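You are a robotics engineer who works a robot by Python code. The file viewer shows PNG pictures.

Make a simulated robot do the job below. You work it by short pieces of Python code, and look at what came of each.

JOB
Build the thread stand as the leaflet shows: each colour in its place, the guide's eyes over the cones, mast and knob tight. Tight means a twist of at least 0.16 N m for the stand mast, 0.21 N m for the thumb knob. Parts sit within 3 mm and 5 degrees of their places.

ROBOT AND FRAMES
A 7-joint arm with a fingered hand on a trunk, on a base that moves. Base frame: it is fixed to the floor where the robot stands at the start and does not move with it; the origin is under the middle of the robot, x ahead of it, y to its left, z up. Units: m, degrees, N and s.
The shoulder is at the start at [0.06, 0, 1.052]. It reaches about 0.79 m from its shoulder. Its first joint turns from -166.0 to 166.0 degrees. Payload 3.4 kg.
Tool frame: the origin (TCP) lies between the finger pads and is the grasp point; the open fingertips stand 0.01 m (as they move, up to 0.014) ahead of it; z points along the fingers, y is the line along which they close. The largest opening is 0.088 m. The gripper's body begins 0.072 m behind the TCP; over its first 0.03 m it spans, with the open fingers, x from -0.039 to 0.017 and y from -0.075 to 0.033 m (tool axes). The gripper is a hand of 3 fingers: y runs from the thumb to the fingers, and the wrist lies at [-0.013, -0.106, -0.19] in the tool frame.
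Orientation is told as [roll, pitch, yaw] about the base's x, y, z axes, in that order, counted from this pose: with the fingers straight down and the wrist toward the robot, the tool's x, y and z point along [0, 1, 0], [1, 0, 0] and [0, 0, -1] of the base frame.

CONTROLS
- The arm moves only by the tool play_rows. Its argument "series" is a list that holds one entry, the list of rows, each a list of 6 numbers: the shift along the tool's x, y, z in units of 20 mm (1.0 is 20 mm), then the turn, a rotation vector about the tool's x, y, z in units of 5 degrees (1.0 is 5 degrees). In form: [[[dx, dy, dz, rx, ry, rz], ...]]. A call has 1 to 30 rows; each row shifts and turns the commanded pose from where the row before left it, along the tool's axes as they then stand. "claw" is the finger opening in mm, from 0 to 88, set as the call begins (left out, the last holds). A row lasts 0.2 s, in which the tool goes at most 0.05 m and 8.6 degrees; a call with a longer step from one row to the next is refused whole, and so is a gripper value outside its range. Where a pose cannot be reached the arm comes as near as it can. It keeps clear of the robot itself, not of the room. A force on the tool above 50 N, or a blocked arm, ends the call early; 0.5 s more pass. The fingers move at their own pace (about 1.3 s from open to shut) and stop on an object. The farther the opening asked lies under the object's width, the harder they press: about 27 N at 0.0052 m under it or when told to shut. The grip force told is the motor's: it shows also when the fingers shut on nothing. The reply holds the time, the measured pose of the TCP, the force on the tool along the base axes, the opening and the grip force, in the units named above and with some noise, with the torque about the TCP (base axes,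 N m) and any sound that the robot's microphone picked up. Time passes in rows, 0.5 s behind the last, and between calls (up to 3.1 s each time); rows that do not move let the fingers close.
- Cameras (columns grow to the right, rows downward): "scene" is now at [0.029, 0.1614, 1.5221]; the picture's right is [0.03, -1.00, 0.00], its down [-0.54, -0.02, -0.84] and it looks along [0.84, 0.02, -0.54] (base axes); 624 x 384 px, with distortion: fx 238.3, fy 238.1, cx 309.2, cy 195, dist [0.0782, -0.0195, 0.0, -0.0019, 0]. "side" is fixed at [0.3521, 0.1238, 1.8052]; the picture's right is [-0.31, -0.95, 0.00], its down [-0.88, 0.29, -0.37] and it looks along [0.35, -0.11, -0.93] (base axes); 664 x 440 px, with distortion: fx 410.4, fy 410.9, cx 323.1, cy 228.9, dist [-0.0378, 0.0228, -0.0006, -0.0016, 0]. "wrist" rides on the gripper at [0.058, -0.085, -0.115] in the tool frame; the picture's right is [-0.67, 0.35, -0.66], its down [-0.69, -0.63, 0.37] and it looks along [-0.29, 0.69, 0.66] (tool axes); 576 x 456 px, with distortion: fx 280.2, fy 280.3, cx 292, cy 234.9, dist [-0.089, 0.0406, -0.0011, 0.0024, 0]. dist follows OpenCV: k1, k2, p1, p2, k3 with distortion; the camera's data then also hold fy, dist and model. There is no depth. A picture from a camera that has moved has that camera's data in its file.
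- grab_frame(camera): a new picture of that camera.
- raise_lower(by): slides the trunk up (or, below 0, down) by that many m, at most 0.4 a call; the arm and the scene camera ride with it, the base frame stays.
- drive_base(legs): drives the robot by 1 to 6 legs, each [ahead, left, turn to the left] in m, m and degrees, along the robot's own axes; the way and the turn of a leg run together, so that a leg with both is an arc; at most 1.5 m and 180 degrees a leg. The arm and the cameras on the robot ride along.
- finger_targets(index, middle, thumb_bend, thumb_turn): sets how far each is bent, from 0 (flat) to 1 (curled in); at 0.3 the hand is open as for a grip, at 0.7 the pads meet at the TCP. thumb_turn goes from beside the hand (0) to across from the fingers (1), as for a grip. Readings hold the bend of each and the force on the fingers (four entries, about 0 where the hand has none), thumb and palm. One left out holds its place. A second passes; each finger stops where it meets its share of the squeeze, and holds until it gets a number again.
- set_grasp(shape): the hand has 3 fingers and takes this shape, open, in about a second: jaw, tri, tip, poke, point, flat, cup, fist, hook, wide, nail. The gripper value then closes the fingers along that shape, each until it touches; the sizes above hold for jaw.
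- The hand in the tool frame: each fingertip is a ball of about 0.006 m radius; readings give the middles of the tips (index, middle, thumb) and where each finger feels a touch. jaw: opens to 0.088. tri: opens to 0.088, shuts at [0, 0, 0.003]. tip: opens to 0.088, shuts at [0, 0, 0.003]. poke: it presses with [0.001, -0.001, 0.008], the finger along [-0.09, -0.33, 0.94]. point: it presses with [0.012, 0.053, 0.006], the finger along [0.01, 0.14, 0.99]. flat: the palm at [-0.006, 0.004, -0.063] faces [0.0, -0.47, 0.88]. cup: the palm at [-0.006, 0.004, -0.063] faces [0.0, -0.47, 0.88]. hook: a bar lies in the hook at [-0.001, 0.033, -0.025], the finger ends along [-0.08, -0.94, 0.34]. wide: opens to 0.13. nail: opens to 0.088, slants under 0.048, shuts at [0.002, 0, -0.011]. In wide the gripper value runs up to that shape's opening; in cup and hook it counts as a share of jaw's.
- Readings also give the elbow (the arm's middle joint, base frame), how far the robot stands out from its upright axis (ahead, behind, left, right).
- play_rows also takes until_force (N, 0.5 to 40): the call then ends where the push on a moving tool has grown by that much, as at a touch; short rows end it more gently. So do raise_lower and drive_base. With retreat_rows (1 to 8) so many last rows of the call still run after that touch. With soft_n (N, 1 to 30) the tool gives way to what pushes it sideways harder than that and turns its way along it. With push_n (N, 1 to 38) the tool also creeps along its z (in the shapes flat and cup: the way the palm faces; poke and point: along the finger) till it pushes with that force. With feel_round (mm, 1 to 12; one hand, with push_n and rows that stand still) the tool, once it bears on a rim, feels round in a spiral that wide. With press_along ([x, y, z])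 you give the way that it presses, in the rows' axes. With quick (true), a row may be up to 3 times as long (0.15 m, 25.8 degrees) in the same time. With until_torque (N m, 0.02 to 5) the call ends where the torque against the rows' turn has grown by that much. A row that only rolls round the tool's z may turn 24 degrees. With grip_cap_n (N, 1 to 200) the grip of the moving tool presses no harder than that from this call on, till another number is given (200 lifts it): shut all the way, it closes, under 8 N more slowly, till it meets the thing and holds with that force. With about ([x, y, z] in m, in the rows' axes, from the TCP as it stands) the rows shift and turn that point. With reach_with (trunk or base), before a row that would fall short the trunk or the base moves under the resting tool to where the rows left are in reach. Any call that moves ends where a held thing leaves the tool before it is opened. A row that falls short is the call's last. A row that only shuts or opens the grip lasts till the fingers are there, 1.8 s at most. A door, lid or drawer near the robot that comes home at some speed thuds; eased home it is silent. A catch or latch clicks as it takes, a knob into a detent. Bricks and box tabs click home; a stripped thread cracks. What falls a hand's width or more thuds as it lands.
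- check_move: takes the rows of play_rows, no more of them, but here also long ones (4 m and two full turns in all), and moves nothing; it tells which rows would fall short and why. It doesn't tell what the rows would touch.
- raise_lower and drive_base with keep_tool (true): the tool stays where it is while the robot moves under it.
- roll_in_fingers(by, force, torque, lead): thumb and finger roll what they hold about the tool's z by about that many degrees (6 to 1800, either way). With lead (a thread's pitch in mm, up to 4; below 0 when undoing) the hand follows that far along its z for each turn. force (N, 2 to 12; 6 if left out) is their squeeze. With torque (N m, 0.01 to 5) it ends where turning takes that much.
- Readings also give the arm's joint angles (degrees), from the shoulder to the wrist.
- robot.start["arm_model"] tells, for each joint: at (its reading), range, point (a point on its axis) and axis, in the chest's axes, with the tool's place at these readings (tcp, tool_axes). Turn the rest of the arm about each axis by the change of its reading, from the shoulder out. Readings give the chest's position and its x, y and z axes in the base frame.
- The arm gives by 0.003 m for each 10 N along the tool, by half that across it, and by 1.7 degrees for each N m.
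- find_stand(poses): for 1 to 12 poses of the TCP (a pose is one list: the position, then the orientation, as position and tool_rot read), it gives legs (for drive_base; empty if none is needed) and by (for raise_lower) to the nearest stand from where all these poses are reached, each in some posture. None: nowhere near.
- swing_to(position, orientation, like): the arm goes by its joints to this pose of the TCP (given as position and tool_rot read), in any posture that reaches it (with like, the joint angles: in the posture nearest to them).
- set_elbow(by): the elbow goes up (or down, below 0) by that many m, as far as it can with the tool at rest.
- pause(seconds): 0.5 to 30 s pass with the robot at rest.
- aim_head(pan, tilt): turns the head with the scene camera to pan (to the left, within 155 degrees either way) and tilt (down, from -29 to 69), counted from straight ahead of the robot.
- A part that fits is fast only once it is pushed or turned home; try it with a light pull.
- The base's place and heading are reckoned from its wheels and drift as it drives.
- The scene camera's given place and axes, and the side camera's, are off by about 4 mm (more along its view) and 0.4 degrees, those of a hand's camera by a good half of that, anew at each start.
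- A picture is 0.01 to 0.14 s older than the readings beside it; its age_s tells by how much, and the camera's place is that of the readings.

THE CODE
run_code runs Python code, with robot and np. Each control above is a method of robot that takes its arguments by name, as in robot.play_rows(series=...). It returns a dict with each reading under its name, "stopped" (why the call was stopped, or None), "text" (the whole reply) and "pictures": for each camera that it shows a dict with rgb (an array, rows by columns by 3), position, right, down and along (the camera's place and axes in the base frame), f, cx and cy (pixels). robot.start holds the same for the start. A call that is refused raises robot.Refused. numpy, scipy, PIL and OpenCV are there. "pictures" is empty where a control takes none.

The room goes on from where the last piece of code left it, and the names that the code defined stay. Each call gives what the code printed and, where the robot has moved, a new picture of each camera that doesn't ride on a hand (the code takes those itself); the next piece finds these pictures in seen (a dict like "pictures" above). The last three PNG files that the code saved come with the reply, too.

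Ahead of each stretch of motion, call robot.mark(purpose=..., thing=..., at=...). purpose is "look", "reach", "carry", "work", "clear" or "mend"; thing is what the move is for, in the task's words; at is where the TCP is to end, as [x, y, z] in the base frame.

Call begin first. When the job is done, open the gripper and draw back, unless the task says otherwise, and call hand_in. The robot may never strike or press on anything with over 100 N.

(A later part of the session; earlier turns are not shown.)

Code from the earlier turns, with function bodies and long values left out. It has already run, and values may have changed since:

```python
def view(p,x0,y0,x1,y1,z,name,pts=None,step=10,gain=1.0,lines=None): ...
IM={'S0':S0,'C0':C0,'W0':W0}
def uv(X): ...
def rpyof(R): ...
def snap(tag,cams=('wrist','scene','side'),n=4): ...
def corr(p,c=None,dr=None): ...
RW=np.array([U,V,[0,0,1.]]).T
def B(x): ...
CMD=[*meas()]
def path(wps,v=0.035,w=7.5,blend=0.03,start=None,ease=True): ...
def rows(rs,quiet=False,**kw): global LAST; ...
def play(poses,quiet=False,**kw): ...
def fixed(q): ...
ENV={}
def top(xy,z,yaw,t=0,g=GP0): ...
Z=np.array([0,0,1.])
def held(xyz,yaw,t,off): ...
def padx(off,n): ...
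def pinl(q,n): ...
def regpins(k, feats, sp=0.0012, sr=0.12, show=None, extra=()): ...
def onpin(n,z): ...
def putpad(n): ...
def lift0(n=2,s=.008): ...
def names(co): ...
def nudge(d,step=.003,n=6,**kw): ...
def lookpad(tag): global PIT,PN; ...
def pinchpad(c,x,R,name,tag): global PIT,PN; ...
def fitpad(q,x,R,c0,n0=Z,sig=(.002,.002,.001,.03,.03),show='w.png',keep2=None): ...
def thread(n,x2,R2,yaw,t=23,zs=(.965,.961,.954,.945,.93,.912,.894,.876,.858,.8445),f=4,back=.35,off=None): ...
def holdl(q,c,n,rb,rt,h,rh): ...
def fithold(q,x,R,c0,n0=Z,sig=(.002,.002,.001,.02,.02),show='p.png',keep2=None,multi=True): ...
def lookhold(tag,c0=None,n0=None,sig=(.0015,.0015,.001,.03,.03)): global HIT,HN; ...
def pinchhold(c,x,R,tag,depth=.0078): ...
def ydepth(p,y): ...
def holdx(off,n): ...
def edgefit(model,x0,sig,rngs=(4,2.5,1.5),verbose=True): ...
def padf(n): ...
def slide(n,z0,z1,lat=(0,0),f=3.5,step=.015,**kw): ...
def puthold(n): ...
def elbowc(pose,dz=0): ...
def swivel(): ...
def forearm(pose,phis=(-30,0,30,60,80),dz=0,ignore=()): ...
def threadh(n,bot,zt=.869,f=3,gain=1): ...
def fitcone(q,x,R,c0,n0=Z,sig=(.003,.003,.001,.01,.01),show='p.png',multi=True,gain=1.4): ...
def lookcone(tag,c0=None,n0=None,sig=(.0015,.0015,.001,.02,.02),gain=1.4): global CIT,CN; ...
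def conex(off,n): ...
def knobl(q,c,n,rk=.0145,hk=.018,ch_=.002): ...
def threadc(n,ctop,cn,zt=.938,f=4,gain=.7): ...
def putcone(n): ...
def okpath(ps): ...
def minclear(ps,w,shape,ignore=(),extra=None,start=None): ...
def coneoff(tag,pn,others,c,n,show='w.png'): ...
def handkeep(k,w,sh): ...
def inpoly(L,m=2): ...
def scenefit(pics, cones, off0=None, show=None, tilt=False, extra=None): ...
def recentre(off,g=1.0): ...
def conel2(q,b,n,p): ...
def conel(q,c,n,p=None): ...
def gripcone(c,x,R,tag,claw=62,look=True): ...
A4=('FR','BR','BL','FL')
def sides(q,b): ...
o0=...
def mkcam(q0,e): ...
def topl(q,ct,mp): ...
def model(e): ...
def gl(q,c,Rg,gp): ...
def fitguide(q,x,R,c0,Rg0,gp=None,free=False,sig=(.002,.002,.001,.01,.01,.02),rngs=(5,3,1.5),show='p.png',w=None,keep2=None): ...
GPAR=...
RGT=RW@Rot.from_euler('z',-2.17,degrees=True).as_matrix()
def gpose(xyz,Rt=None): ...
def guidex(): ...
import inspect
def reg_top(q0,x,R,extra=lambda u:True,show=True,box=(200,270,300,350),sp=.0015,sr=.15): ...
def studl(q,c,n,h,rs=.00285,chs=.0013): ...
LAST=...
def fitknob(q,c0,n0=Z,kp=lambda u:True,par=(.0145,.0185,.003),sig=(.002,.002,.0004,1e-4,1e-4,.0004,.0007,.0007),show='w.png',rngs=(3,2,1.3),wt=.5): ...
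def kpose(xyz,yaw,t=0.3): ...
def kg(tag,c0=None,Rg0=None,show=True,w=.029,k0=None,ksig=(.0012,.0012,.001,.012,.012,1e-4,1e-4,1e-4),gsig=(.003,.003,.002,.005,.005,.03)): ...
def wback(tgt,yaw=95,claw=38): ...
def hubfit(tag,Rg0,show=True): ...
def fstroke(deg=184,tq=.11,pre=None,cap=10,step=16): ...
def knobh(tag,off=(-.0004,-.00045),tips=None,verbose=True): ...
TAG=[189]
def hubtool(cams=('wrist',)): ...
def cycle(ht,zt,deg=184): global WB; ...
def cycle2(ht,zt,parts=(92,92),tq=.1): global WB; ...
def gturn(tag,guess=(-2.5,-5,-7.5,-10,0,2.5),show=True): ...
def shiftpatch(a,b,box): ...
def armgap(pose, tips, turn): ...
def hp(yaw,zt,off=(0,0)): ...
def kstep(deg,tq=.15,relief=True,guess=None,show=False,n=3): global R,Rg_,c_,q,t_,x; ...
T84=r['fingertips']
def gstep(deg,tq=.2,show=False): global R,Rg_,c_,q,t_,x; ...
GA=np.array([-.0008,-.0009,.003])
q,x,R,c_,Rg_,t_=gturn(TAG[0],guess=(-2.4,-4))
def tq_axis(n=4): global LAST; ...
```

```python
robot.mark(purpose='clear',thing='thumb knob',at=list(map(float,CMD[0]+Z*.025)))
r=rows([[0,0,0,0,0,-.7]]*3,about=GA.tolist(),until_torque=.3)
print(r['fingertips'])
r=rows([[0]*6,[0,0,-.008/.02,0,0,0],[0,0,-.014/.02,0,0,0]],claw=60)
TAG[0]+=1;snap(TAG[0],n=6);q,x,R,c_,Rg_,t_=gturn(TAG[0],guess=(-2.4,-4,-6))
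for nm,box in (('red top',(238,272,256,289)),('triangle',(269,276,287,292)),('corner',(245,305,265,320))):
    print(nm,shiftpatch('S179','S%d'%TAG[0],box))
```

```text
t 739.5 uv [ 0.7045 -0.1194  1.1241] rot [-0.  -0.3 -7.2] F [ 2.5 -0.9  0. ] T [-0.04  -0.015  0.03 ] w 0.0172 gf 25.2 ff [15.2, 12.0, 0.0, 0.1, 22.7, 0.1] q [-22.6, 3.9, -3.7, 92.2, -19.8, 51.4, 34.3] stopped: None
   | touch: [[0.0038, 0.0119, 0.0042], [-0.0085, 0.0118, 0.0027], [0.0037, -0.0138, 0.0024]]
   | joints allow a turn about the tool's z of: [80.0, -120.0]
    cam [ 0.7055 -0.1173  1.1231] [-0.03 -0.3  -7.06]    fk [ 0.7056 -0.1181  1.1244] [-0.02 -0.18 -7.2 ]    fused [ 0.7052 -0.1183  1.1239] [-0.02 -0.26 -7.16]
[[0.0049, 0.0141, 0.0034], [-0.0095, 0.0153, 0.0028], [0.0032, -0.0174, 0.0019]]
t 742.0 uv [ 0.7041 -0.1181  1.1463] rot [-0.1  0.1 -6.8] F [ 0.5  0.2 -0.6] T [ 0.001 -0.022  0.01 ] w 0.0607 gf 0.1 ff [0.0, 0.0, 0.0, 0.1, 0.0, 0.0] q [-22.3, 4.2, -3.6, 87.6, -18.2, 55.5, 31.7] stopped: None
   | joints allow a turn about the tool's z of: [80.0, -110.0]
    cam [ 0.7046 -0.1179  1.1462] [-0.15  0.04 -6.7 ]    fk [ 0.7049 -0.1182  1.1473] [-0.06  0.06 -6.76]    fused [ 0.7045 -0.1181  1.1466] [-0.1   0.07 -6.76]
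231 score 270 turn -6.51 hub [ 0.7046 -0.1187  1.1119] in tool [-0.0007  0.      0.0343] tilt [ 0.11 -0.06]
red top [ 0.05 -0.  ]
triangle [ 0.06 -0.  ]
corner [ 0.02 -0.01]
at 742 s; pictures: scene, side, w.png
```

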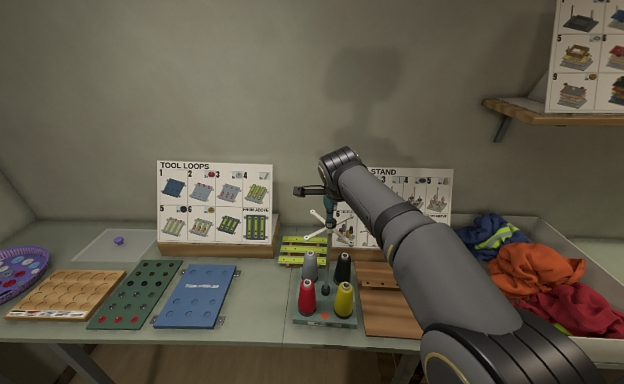

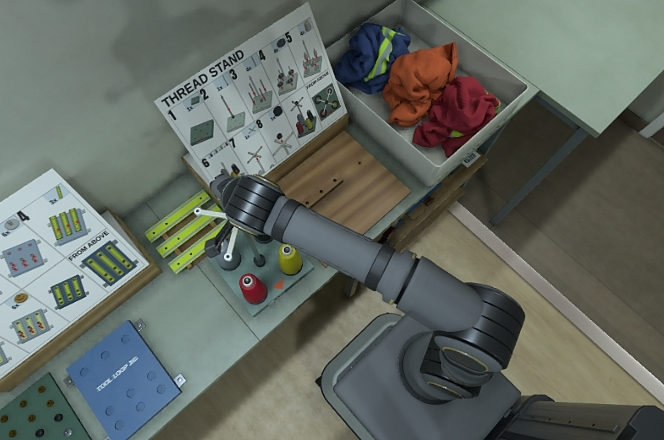

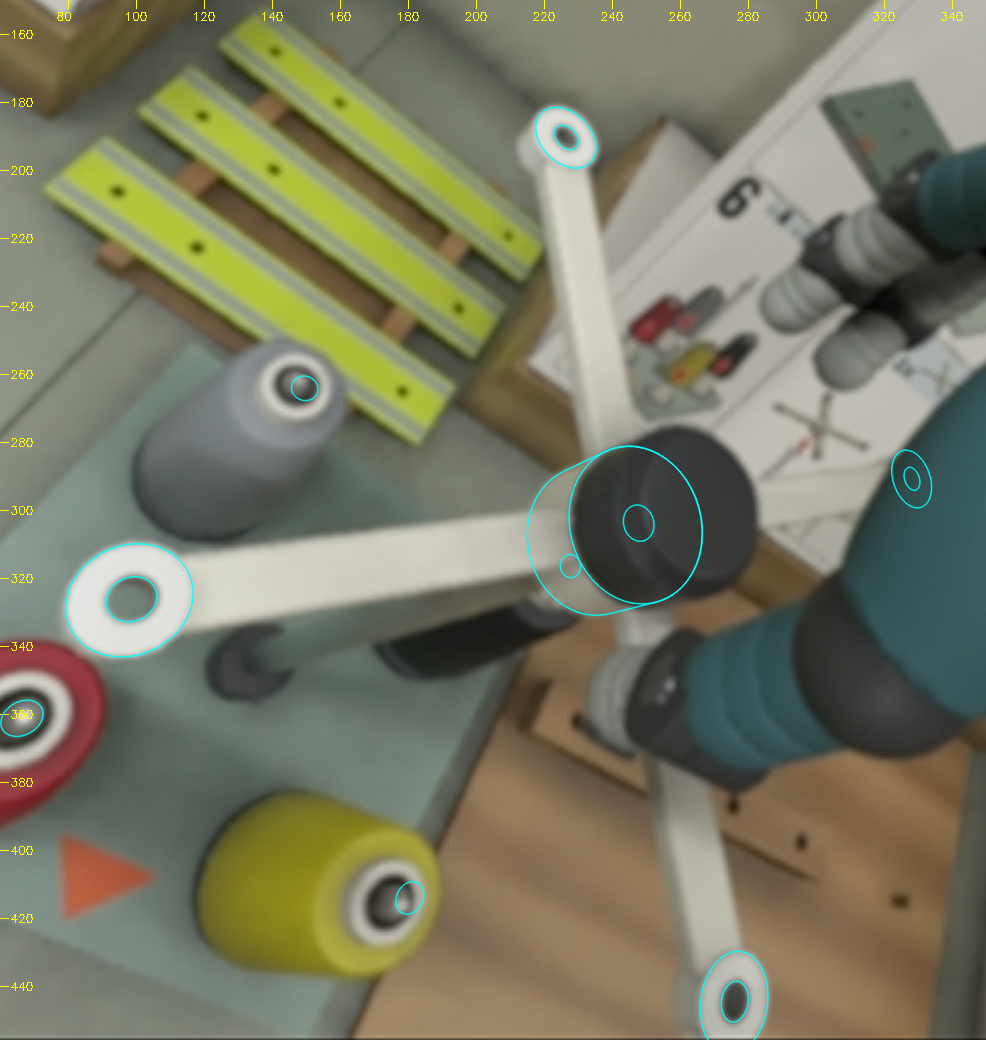

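```python
c_hub=CMD[0]+CMD[1]@(R.T@(c_-x));off=(.003,-.0004)
ps=path([hp(6,.018,(.001,-.0004)),hp(12,.003,off),hp(14,-.004,off)],v=.01,w=6.5,blend=.004)
for p_ in ps: print(uv(p_[0]),rpyof(RW.T@p_[1]).round(1),armgap(p_,T84,t_))
robot.mark(purpose='mend',thing='thread guide: eyes back over the cones',at=list(map(float,ps[-1][0])))
if okpath(ps):
    r=play(ps,claw=84)
    TAG[0]+=1;snap(TAG[0],('wrist',),n=4);q,x,R,c_,Rg_,t_=gturn(TAG[0],guess=(-6.5,),show=False)
    hit=R.T@(c_-x);c_hub=CMD[0]+CMD[1]@hit;g=armgap(CMD,r['fingertips'],t_);print(g)
    HA=np.array([.0038,-.0004,0]);e=hit-np.array([.0038,-.0004,-.0045])
    if np.linalg.norm(e)<.0045:
        r=rows([list(np.r_[e*.8/.02,0,0,-.3]),[0,0,0,0,0,-.5]]+[[0,0,0,0,0,-.3]]*3+[[0]*6]*2,about=HA.tolist(),until_torque=.22)
        print(r['fingertips'])
        TAG[0]+=1;snap(TAG[0],('wrist',),n=4);q,x,R,c_,Rg_,t_=gturn(TAG[0],guess=(-6.5,-5))
```

```text
[ 0.7046 -0.1184  1.143 ] [-0.1  0.1 -4. ] [np.float64(29.7), np.float64(32.2), np.float64(34.1)]
[ 0.7048 -0.1192  1.1359] [-0.   0.   1.6] [np.float64(22.1), np.float64(29.9), np.float64(26.0)]
[ 0.705  -0.12    1.1284] [-0.   0.   6.7] [np.float64(14.6), np.float64(25.0), np.float64(17.9)]
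[ 0.7053 -0.1211  1.1199] [ 0.   0.  10.2] [np.float64(8.7), np.float64(21.1), np.float64(10.8)]
[ 0.7055 -0.1216  1.1113] [ 0.   0.  13.1] [np.float64(6.0), np.float64(19.2), np.float64(7.1)]
[ 0.7056 -0.1216  1.1083] [ 0.  0. 14.] [np.float64(5.3), np.float64(18.6), np.float64(6.5)]
6 every row is in reach
t 743.6 uv [ 0.7053 -0.1226  1.1069] rot [ 0.3 -0.5 13.9] F [0.  0.8 0.5] T [-0.022 -0.001  0.02 ] w 0.0796 gf 0.0 ff [0.0, 0.1, 0.1, 0.0, 0.0, 0.0] q [-16.7, 3.0, -4.8, 96.5, 2.2, 43.2, -2.7] stopped: None
   | joints allow a turn about the tool's z of: [110.0, -100.0]
    cam [ 0.7053 -0.1215  1.106 ] [ 0.27 -0.34 14.  ]    fk [ 0.7059 -0.1222  1.1072] [ 0.28 -0.33 13.9 ]    fused [ 0.7055 -0.1221  1.1067] [ 0.28 -0.39 13.93]
    aim [ 0.7056 -0.1216  1.1083]
232 score 198 turn -6.38 hub [ 0.7045 -0.1185  1.1111] in tool [ 0.0032  0.     -0.0051] tilt [ 0.06 -0.02]
[np.float64(5.1), np.float64(18.9), np.float64(5.4)]
t 745.6 uv [ 0.705  -0.1209  1.1085] rot [ 0.1 -0.4 22.1] F [ 0.1 -0.2 -0.2] T [-0.027  0.012 -0.11 ] w 0.0796 gf 0.1 ff [1.3, 0.1, 0.0, 0.0, 1.2, 0.0] q [-14.4, 4.2, -4.8, 94.8, 11.2, 44.8, -17.5] stopped: None
   | mean force: [0.65, 0.18, 0.24]
   | touch: [[0.0123, 0.0447, -0.0038], -, [-0.0052, -0.0463, -0.0006]]
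   | joints allow a turn about the tool's z of: [120.0, -90.0]
    cam [ 0.7058 -0.1217  1.1093] [ 0.12 -0.36 22.22]    fk [ 0.7078 -0.1213  1.109 ] [ 0.19 -0.38 22.12]    fused [ 0.7062 -0.1213  1.1089] [ 0.14 -0.38 22.14]
[[0.0075, 0.048, 0.0031], [-0.0078, 0.0477, 0.0032], [0.0006, -0.0478, 0.0024]]
233 score 187 turn -6.30 hub [ 0.7033 -0.1194  1.1125] in tool [ 0.0031 -0.0014 -0.0032] tilt [-0.01 -0.03]
at 746 s; pictures: scene, side, w.png
```

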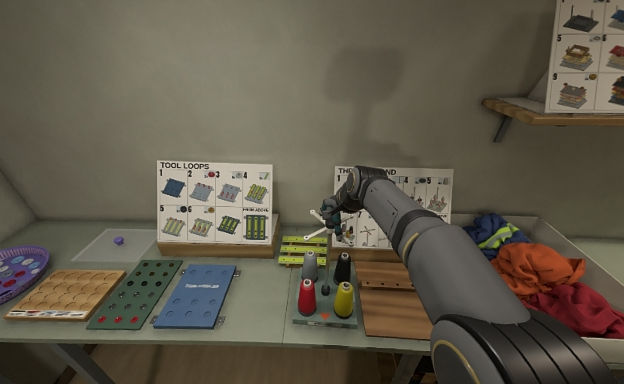

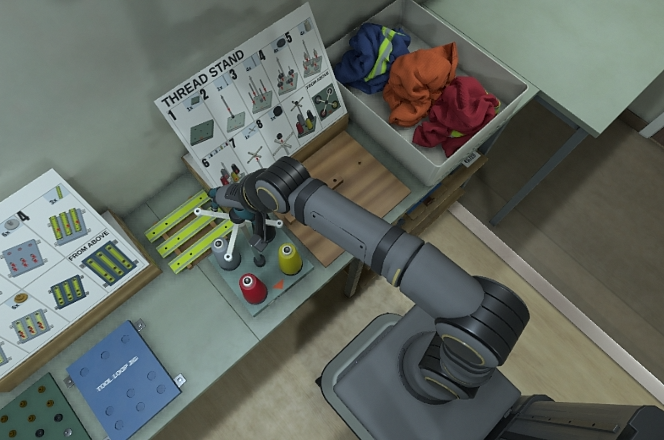

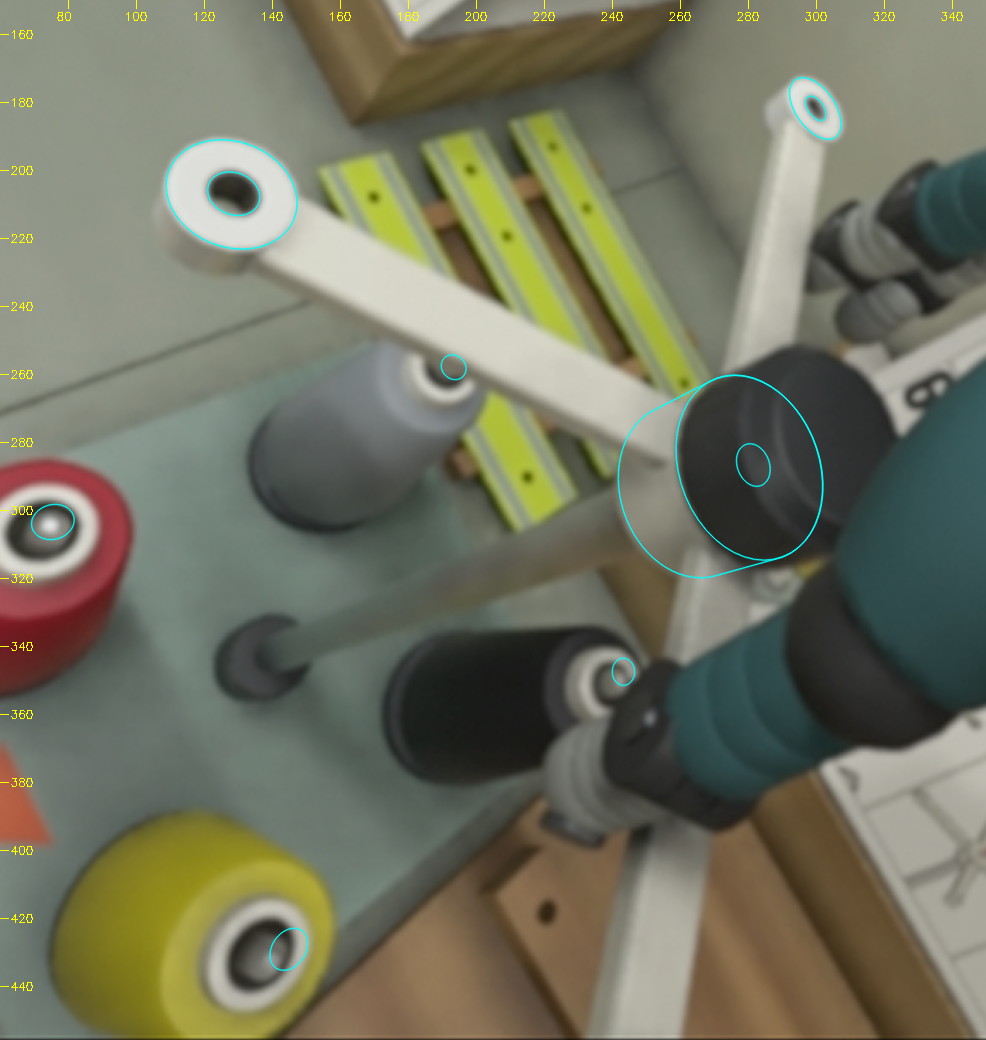

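```python
for deg in (-2,-1.5):
    r=gstep(deg,show=True)
    if t_>-3.2 or r['stopped'] or abs(r['ft_torque'][2])>.33 or np.linalg.norm(r['ft_force'][:2])>4: break
```

```text
yaw 23.8 T [-0.05, 0.02, -0.29] F [-1.  -0.2 -1.3] [3.4, 0.0, 0.0, 0.0, 3.2, 0.1] [[0.0067, 0.0469, 0.0032], [-0.0078, 0.0477, 0.0032], [0.0012, -0.0473, 0.0024]] None []
234 score 179 turn -4.86 hub [ 0.705  -0.1195  1.1097] in tool [ 0.0034 -0.002  -0.0027] tilt [0.02 0.01]
yaw 25.3 T [-0.03, 0.01, -0.28] F [-0.4 -0.4  0.3] [3.4, 0.1, 0.0, 0.1, 3.7, 0.0] [[0.0074, 0.0395, 0.0039], [-0.0078, 0.0477, 0.0032], [0.0009, -0.0443, 0.0023]] None []
235 score 196 turn -2.75 hub [ 0.7038 -0.1192  1.1116] in tool [ 0.0038 -0.0012 -0.0033] tilt [-0.01 -0.01]
at 751 s; pictures: scene, side, w.png
```

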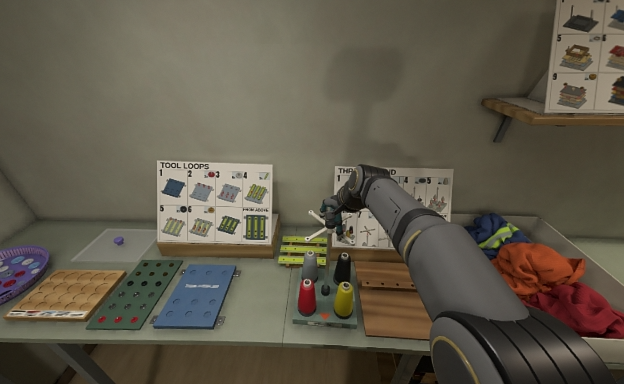

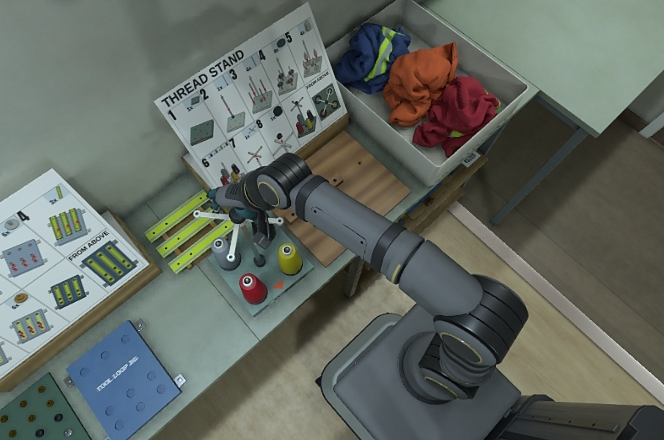

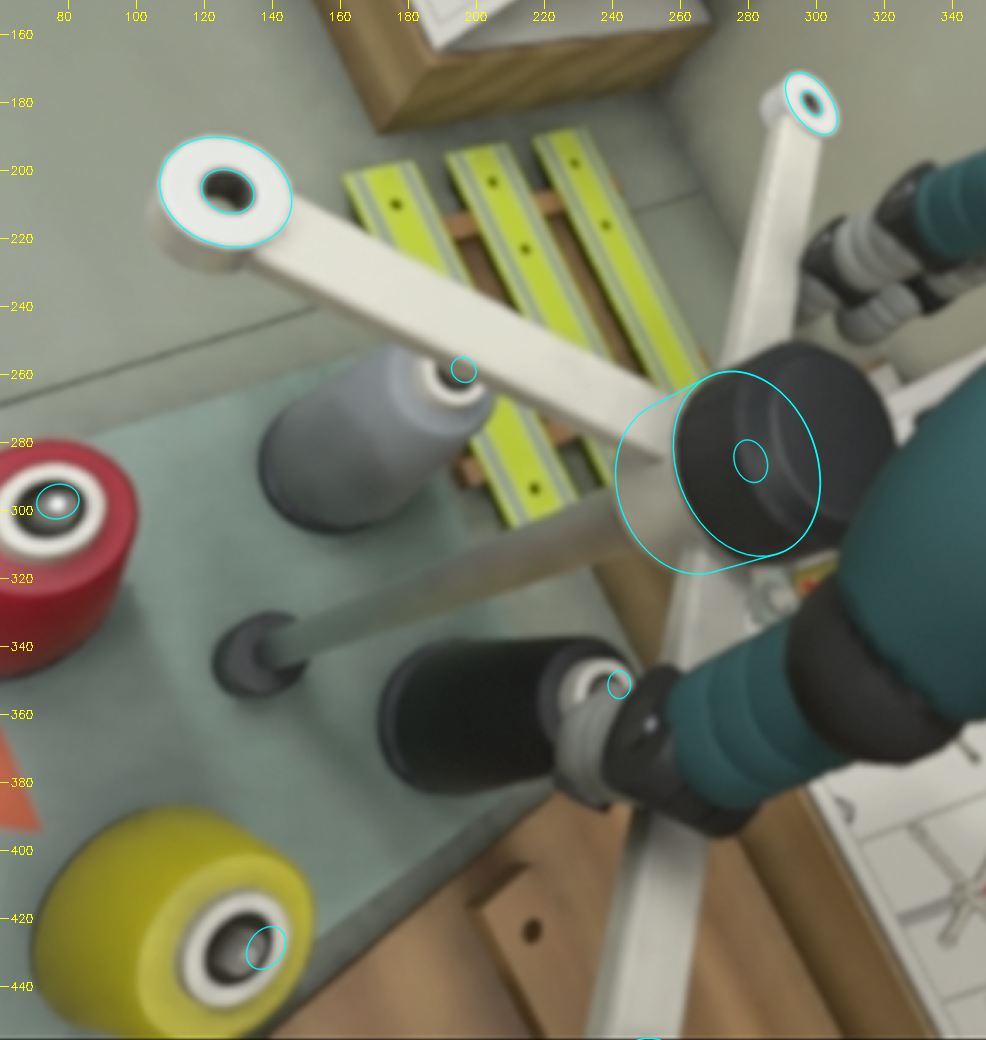

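```python
r=gstep(-1.2,show=True)
```

```text
yaw 26.4 T [0.0, 0.02, -0.29] F [ 0.8 -0.7 -0.7] [4.4, 0.0, 0.0, 0.0, 3.2, 0.0] [[0.007, 0.0394, 0.005], [-0.0078, 0.0477, 0.0032], [-0.0004, -0.0438, 0.0018]] None []
236 score 198 turn -1.08 hub [ 0.7032 -0.1183  1.1097] in tool [ 0.0037 -0.0015 -0.0028] tilt [-0.01 -0.06]
at 755 s; pictures: scene, side, w.png
```

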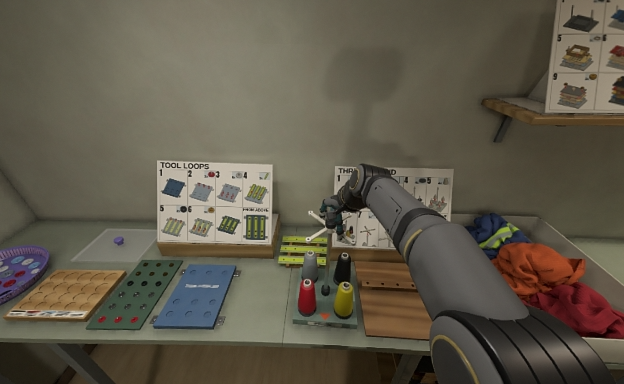

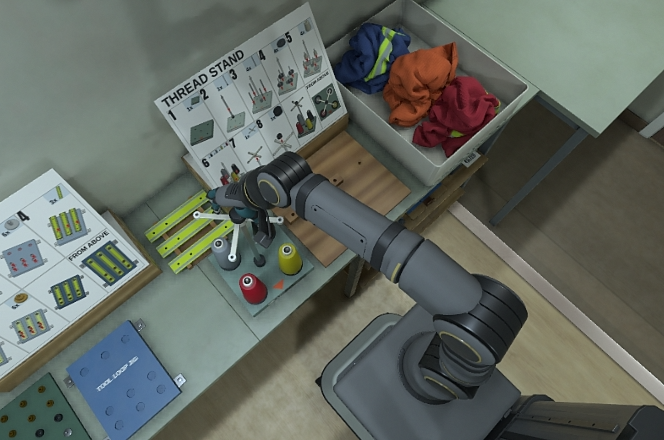

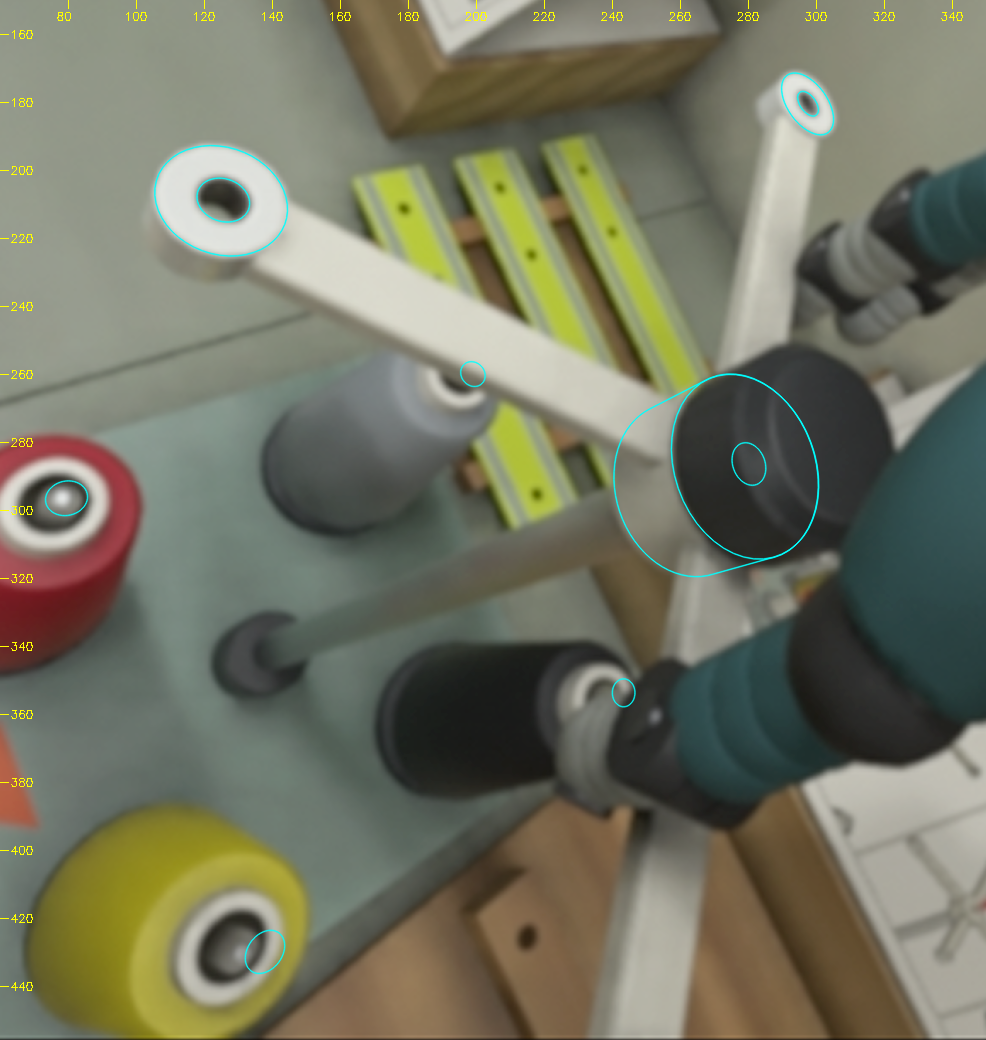

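```python
c_hub=CMD[0]+CMD[1]@(R.T@(c_-x))
p0=[hp(24.6,-.003,(.0037,-.0015)),hp(22,-.003,(.0036,-.0013))]
ps=p0+path([hp(16,.004,(.003,-.001)),hp(8,.03,(.002,0)),hp(0,.055,(0,.005))],v=.016,w=6,blend=.005,start=p0[-1])
for p_ in ps: print(uv(p_[0]),rpyof(RW.T@p_[1]).round(1),armgap(p_,T84,-2.3))
robot.mark(purpose='clear',thing='thread guide and stand',at=list(map(float,ps[-1][0])))
if okpath(ps):
    r=play(ps)
    TAG[0]+=1;snap(TAG[0],n=6);q,x,R,c_,Rg_,t_=gturn(TAG[0],guess=(-1,-2.5,-4))
    for nm,box in (('red top',(238,272,256,289)),('triangle',(269,276,287,292)),('corner',(245,305,265,320))):
        print(nm,shiftpatch('S179','S%d'%TAG[0],box))
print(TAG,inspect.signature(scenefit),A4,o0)
```

```text
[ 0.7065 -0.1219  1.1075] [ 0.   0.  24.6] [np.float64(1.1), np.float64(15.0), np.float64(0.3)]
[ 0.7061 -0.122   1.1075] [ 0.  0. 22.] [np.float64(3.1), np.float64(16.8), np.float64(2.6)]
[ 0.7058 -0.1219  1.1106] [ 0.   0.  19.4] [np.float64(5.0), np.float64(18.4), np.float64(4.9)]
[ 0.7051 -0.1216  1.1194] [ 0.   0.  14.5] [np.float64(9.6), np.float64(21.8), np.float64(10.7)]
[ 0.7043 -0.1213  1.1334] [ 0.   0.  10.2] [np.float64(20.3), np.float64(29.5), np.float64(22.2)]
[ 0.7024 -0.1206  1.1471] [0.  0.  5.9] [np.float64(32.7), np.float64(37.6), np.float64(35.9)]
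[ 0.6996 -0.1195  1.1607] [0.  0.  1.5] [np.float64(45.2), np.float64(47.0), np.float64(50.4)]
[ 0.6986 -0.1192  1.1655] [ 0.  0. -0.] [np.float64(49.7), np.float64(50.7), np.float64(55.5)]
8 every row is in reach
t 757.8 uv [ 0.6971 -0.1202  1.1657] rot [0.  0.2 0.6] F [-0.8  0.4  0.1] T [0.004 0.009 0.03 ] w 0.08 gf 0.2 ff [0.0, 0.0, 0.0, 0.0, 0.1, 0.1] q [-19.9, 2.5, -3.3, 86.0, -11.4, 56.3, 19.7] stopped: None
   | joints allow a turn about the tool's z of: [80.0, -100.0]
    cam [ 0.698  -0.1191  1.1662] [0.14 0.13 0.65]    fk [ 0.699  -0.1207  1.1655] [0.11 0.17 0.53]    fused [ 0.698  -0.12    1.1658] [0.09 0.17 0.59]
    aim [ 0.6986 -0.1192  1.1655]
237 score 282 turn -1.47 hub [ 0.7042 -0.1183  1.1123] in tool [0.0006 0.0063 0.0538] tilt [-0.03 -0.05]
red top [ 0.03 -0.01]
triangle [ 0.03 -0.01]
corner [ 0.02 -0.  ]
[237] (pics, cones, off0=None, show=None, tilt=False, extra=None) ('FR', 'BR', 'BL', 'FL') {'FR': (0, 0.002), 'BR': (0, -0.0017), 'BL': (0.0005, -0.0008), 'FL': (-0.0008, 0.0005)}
at 758 s; pictures: scene, side, w.png
```

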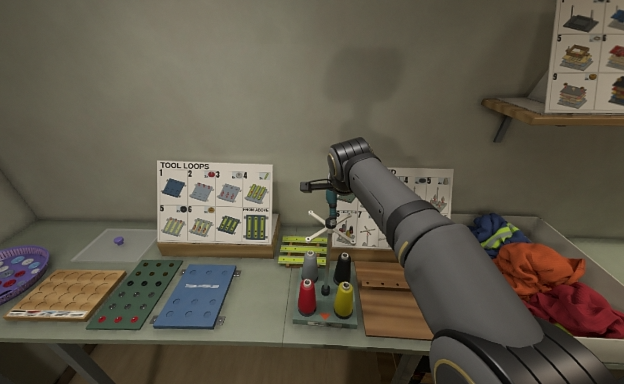

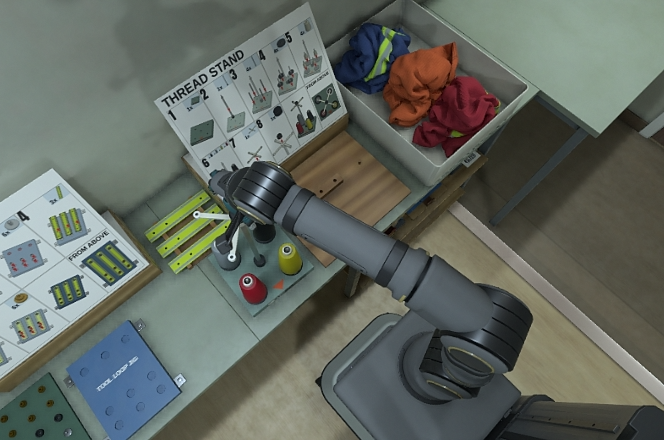

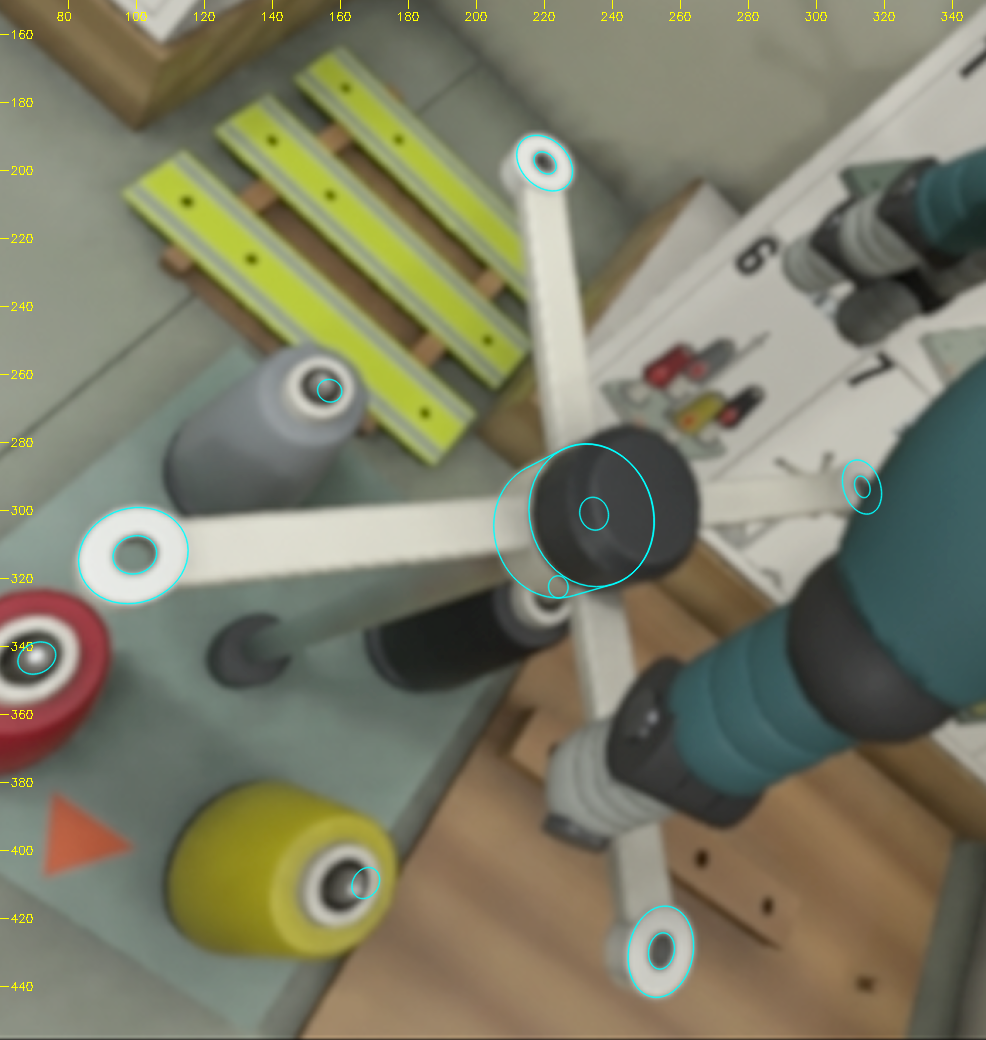

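```python
ENV['knob']=('fr',np.array([0.7041,-0.1201]),1.110,1.130,0.015,0.015)
w1=top((0.68,-0.16),1.18,0,0,np.zeros(3));w2=top((0.62,-0.36),1.17,0,0,np.zeros(3))
ps=path([w1,w2],v=.04,blend=.03)
minclear(ps,.084,'jaw')
robot.mark(purpose='clear',thing='finished thread stand',at=list(map(float,ps[-1][0])))
if okpath(ps):
    r=play(ps)
    TAG[0]+=1;snap(TAG[0],n=8);T_=TAG[0]
    for nm,box in (('red top',(238,272,256,289)),('yellow top',(279,243,295,258)),('grey top',(211,237,226,251)),('black top',(251,208,266,215)),('black foot',(256,234,274,246)),('yellow foot',(280,266,302,278)),('red foot',(246,294,268,306)),('grey foot',(218,262,238,272)),('triangle',(269,276,287,292)),('corner',(245,305,265,320))):
        print(nm,shiftpatch('S179','S%d'%T_,box))
    s=fixed(corr(IM['S%d'%T_]))
    view(s,180,165,320,325,6.5,'s.png',step=10,lines=[l for n_,l in gl(s,B([.7041,-.1201,1.110]),RGT,GPAR) if n_[0]=='o'])
    view(IM['C%d'%T_],270,160,460,340,5.5,'c.png',step=20,gain=1.3)
    view(IM['W%d'%T_],0,0,576,456,1.8,'w.png',step=40)
```

```text
clearance [(36.0, 'knob', 'tip', 0), (48.0, 'guide', 'tip', 0), (50.4, 'stud', 'tip', 0), (69.5, 'collar', 'tip', 0), (74.8, 'mast', 'tip', 0)]
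8 every row is in reach
t 760.7 uv [ 0.6193 -0.3606  1.1696] rot [ 0.  0. -0.] F [-0.5  0.2 -0.6] T [ 0.016  0.036 -0.01 ] w 0.08 gf 0.0 ff [0.0, 0.0, 0.1, 0.0, 0.0, 0.0] q [-7.3, -12.6, -29.2, 99.1, 8.9, 57.9, -25.5] stopped: None
   | joints allow a turn about the tool's z of: [130.0, -80.0]
    cam [ 0.6207 -0.3612  1.1691] [-0.05  0.11  0.22]    fk [ 0.6207 -0.3616  1.1698] [0.03 0.12 0.09]    fused [ 0.6202 -0.3611  1.1695] [-0.01  0.08  0.1 ]
    aim [ 0.62 -0.36  1.17]
red top [ 0.02 -0.  ]
yellow top [ 0.03 -0.02]
grey top [0.01 0.01]
black top [ 0.01 -0.  ]
black foot [-0.04  0.01]
yellow foot [ 0.02 -0.01]
red foot [0.01 0.01]
grey foot [ 0.   -0.02]
triangle [0.01 0.01]
corner [0.01 0.01]
at 761 s; pictures: scene, side, s.png, c.png, w.png
```

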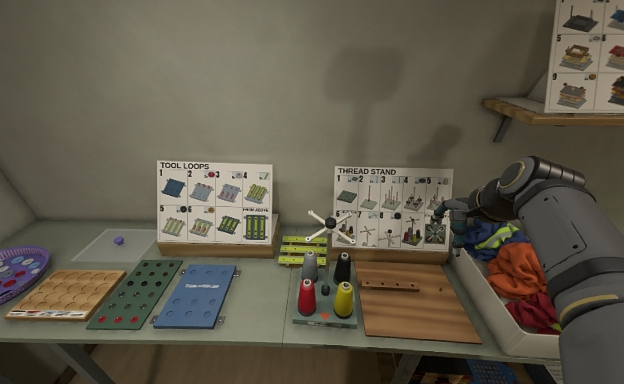

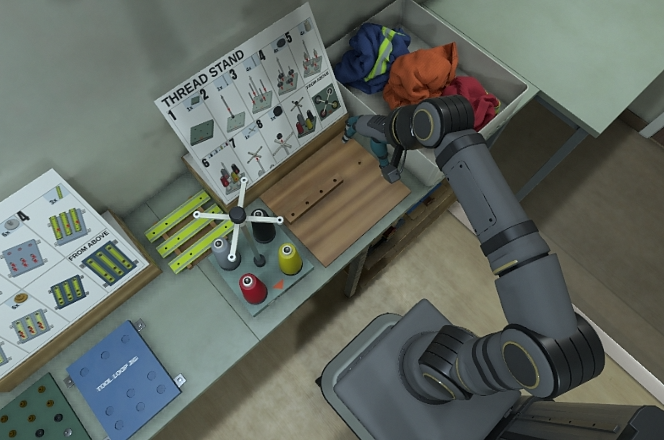

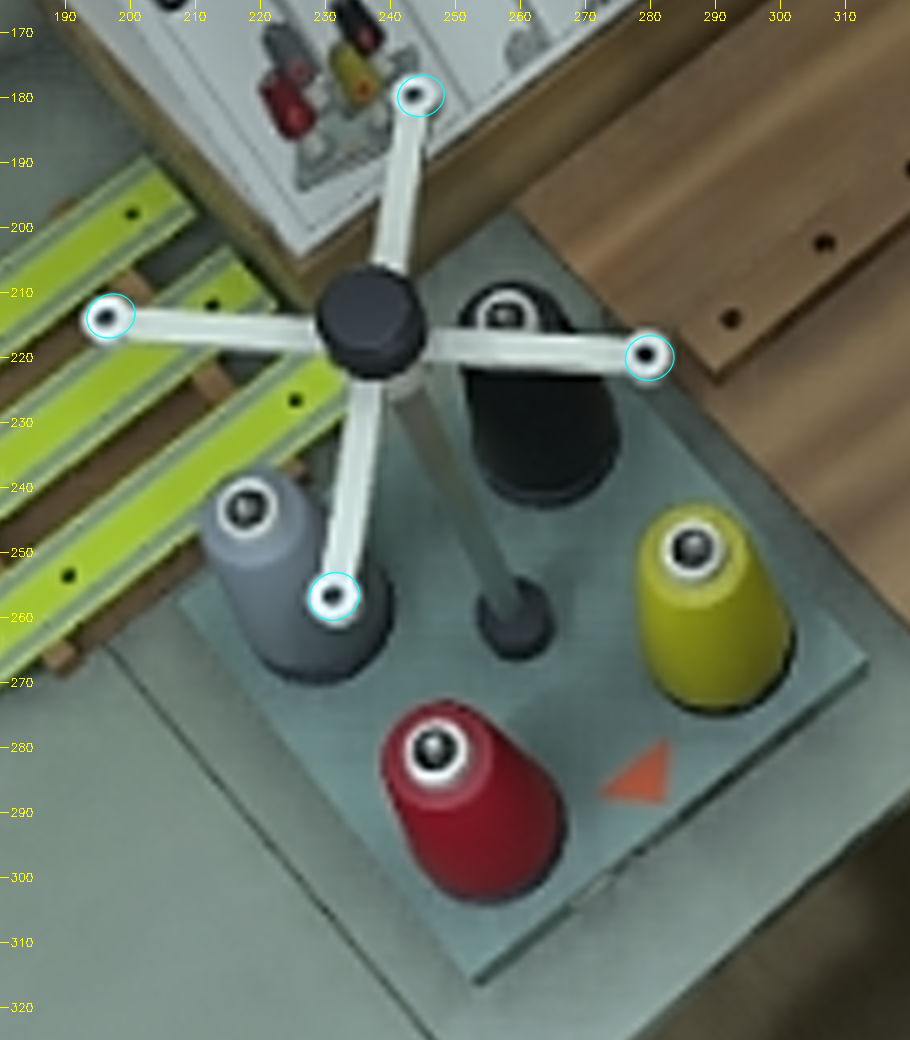

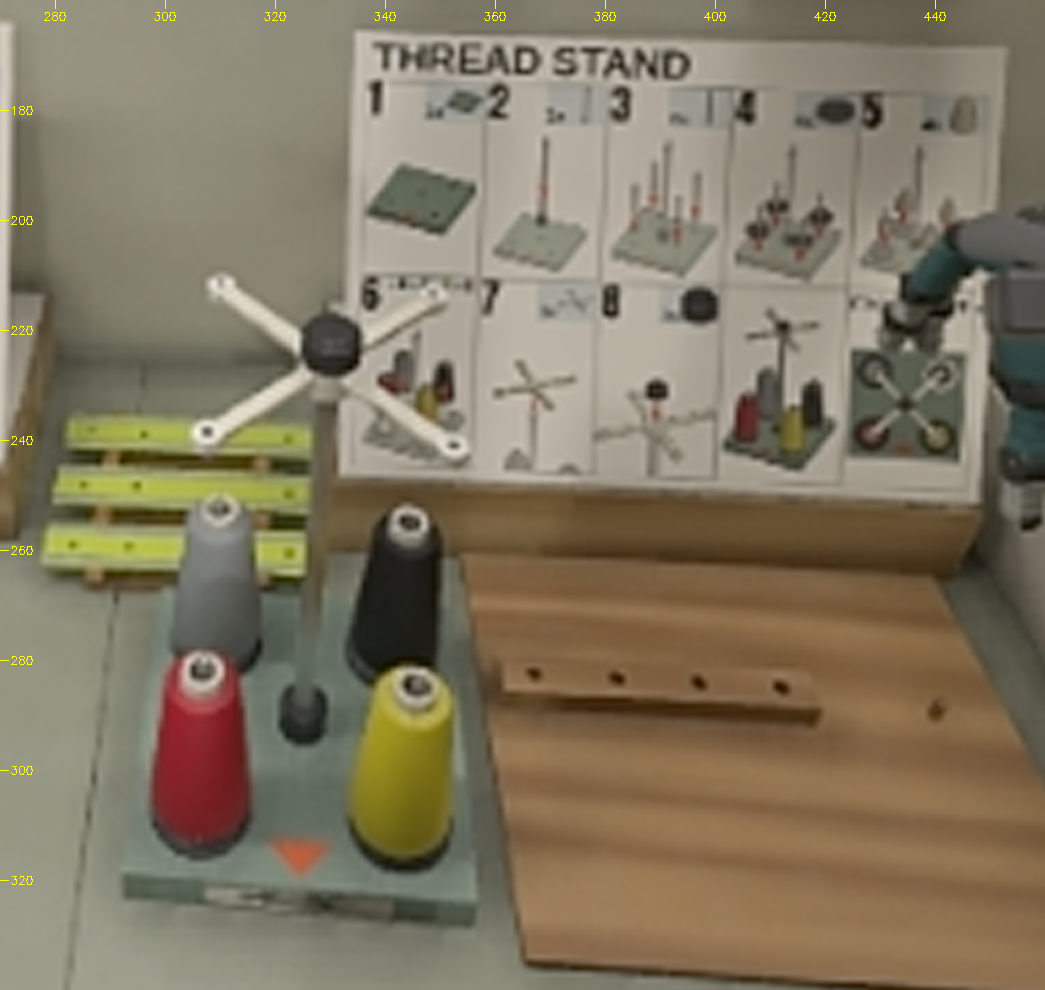

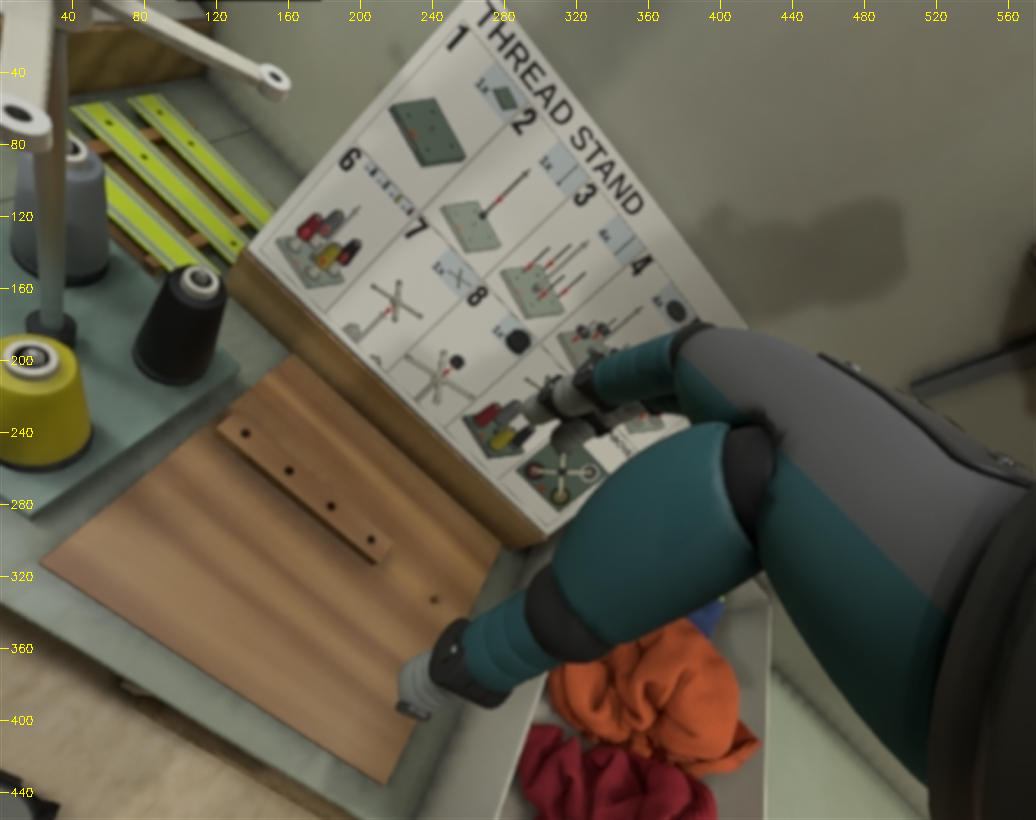

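```python
ks=[k for k in IM if k[0]=='S' and k[1:].isdigit() and 164<=int(k[1:])<179];print(ks)
for k in ks[-4:]:
    print(k,[tuple(shiftpatch(k,'S%d'%T_,box)) for box in ((238,272,256,289),(279,243,295,258),(211,237,226,251),(251,208,266,215),(269,276,287,292))])
try:
    scenefit([('W237',.084,'jaw',('FR','BL','FL')),('W179',.084,'jaw',('FR','BR','BL')),('W%d'%T_,.084,'jaw',('BR','FR'))],A4,o0)
except Exception as ex: print(ex)
```

```text
['S164', 'S165', 'S168', 'S169', 'S172', 'S175']
S168 [(np.float64(0.02), np.float64(0.01)), (np.float64(0.51), np.float64(-0.07)), (np.float64(-0.04), np.float64(-0.02)), (np.float64(0.01), np.float64(0.02)), (np.float64(0.01), np.float64(0.01))]
S169 [(np.float64(0.04), np.float64(-0.04)), (np.float64(-0.04), np.float64(-0.08)), (np.float64(0.01), np.float64(0.01)), (np.float64(-0.0), np.float64(0.01)), (np.float64(-1.54), np.float64(0.04))]
S172 [(np.float64(0.02), np.float64(0.01)), (np.float64(0.02), np.float64(-0.01)), (np.float64(0.01), np.float64(0.01)), (np.float64(-0.0), np.float64(0.01)), (np.float64(0.01), np.float64(0.01))]
S175 [(np.float64(0.02), np.float64(0.0)), (np.float64(0.01), np.float64(0.01)), (np.float64(0.03), np.float64(-0.06)), (np.float64(-0.01), np.float64(-0.74)), (np.float64(0.02), np.float64(-0.01))]
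cones mm {'FR': [-0.2, 1.8, 0.5], 'BR': [0.3, -0.7, 0.4], 'BL': [0.6, 0.8, 0.5], 'FL': [-0.5, 1.2, -0.2]} pads [-0.2  0.1  0.2  0.   0.   0.   0.4 -0.4] cams [[-0.3, -0.6, 0.6], [-0.2, 0.2, 0.5], [-0.9, 0.7, 1.5]]
at 761 s; pictures: none, as the robot has not moved
```

Request:
hand_in()

```text
Handed in.
```

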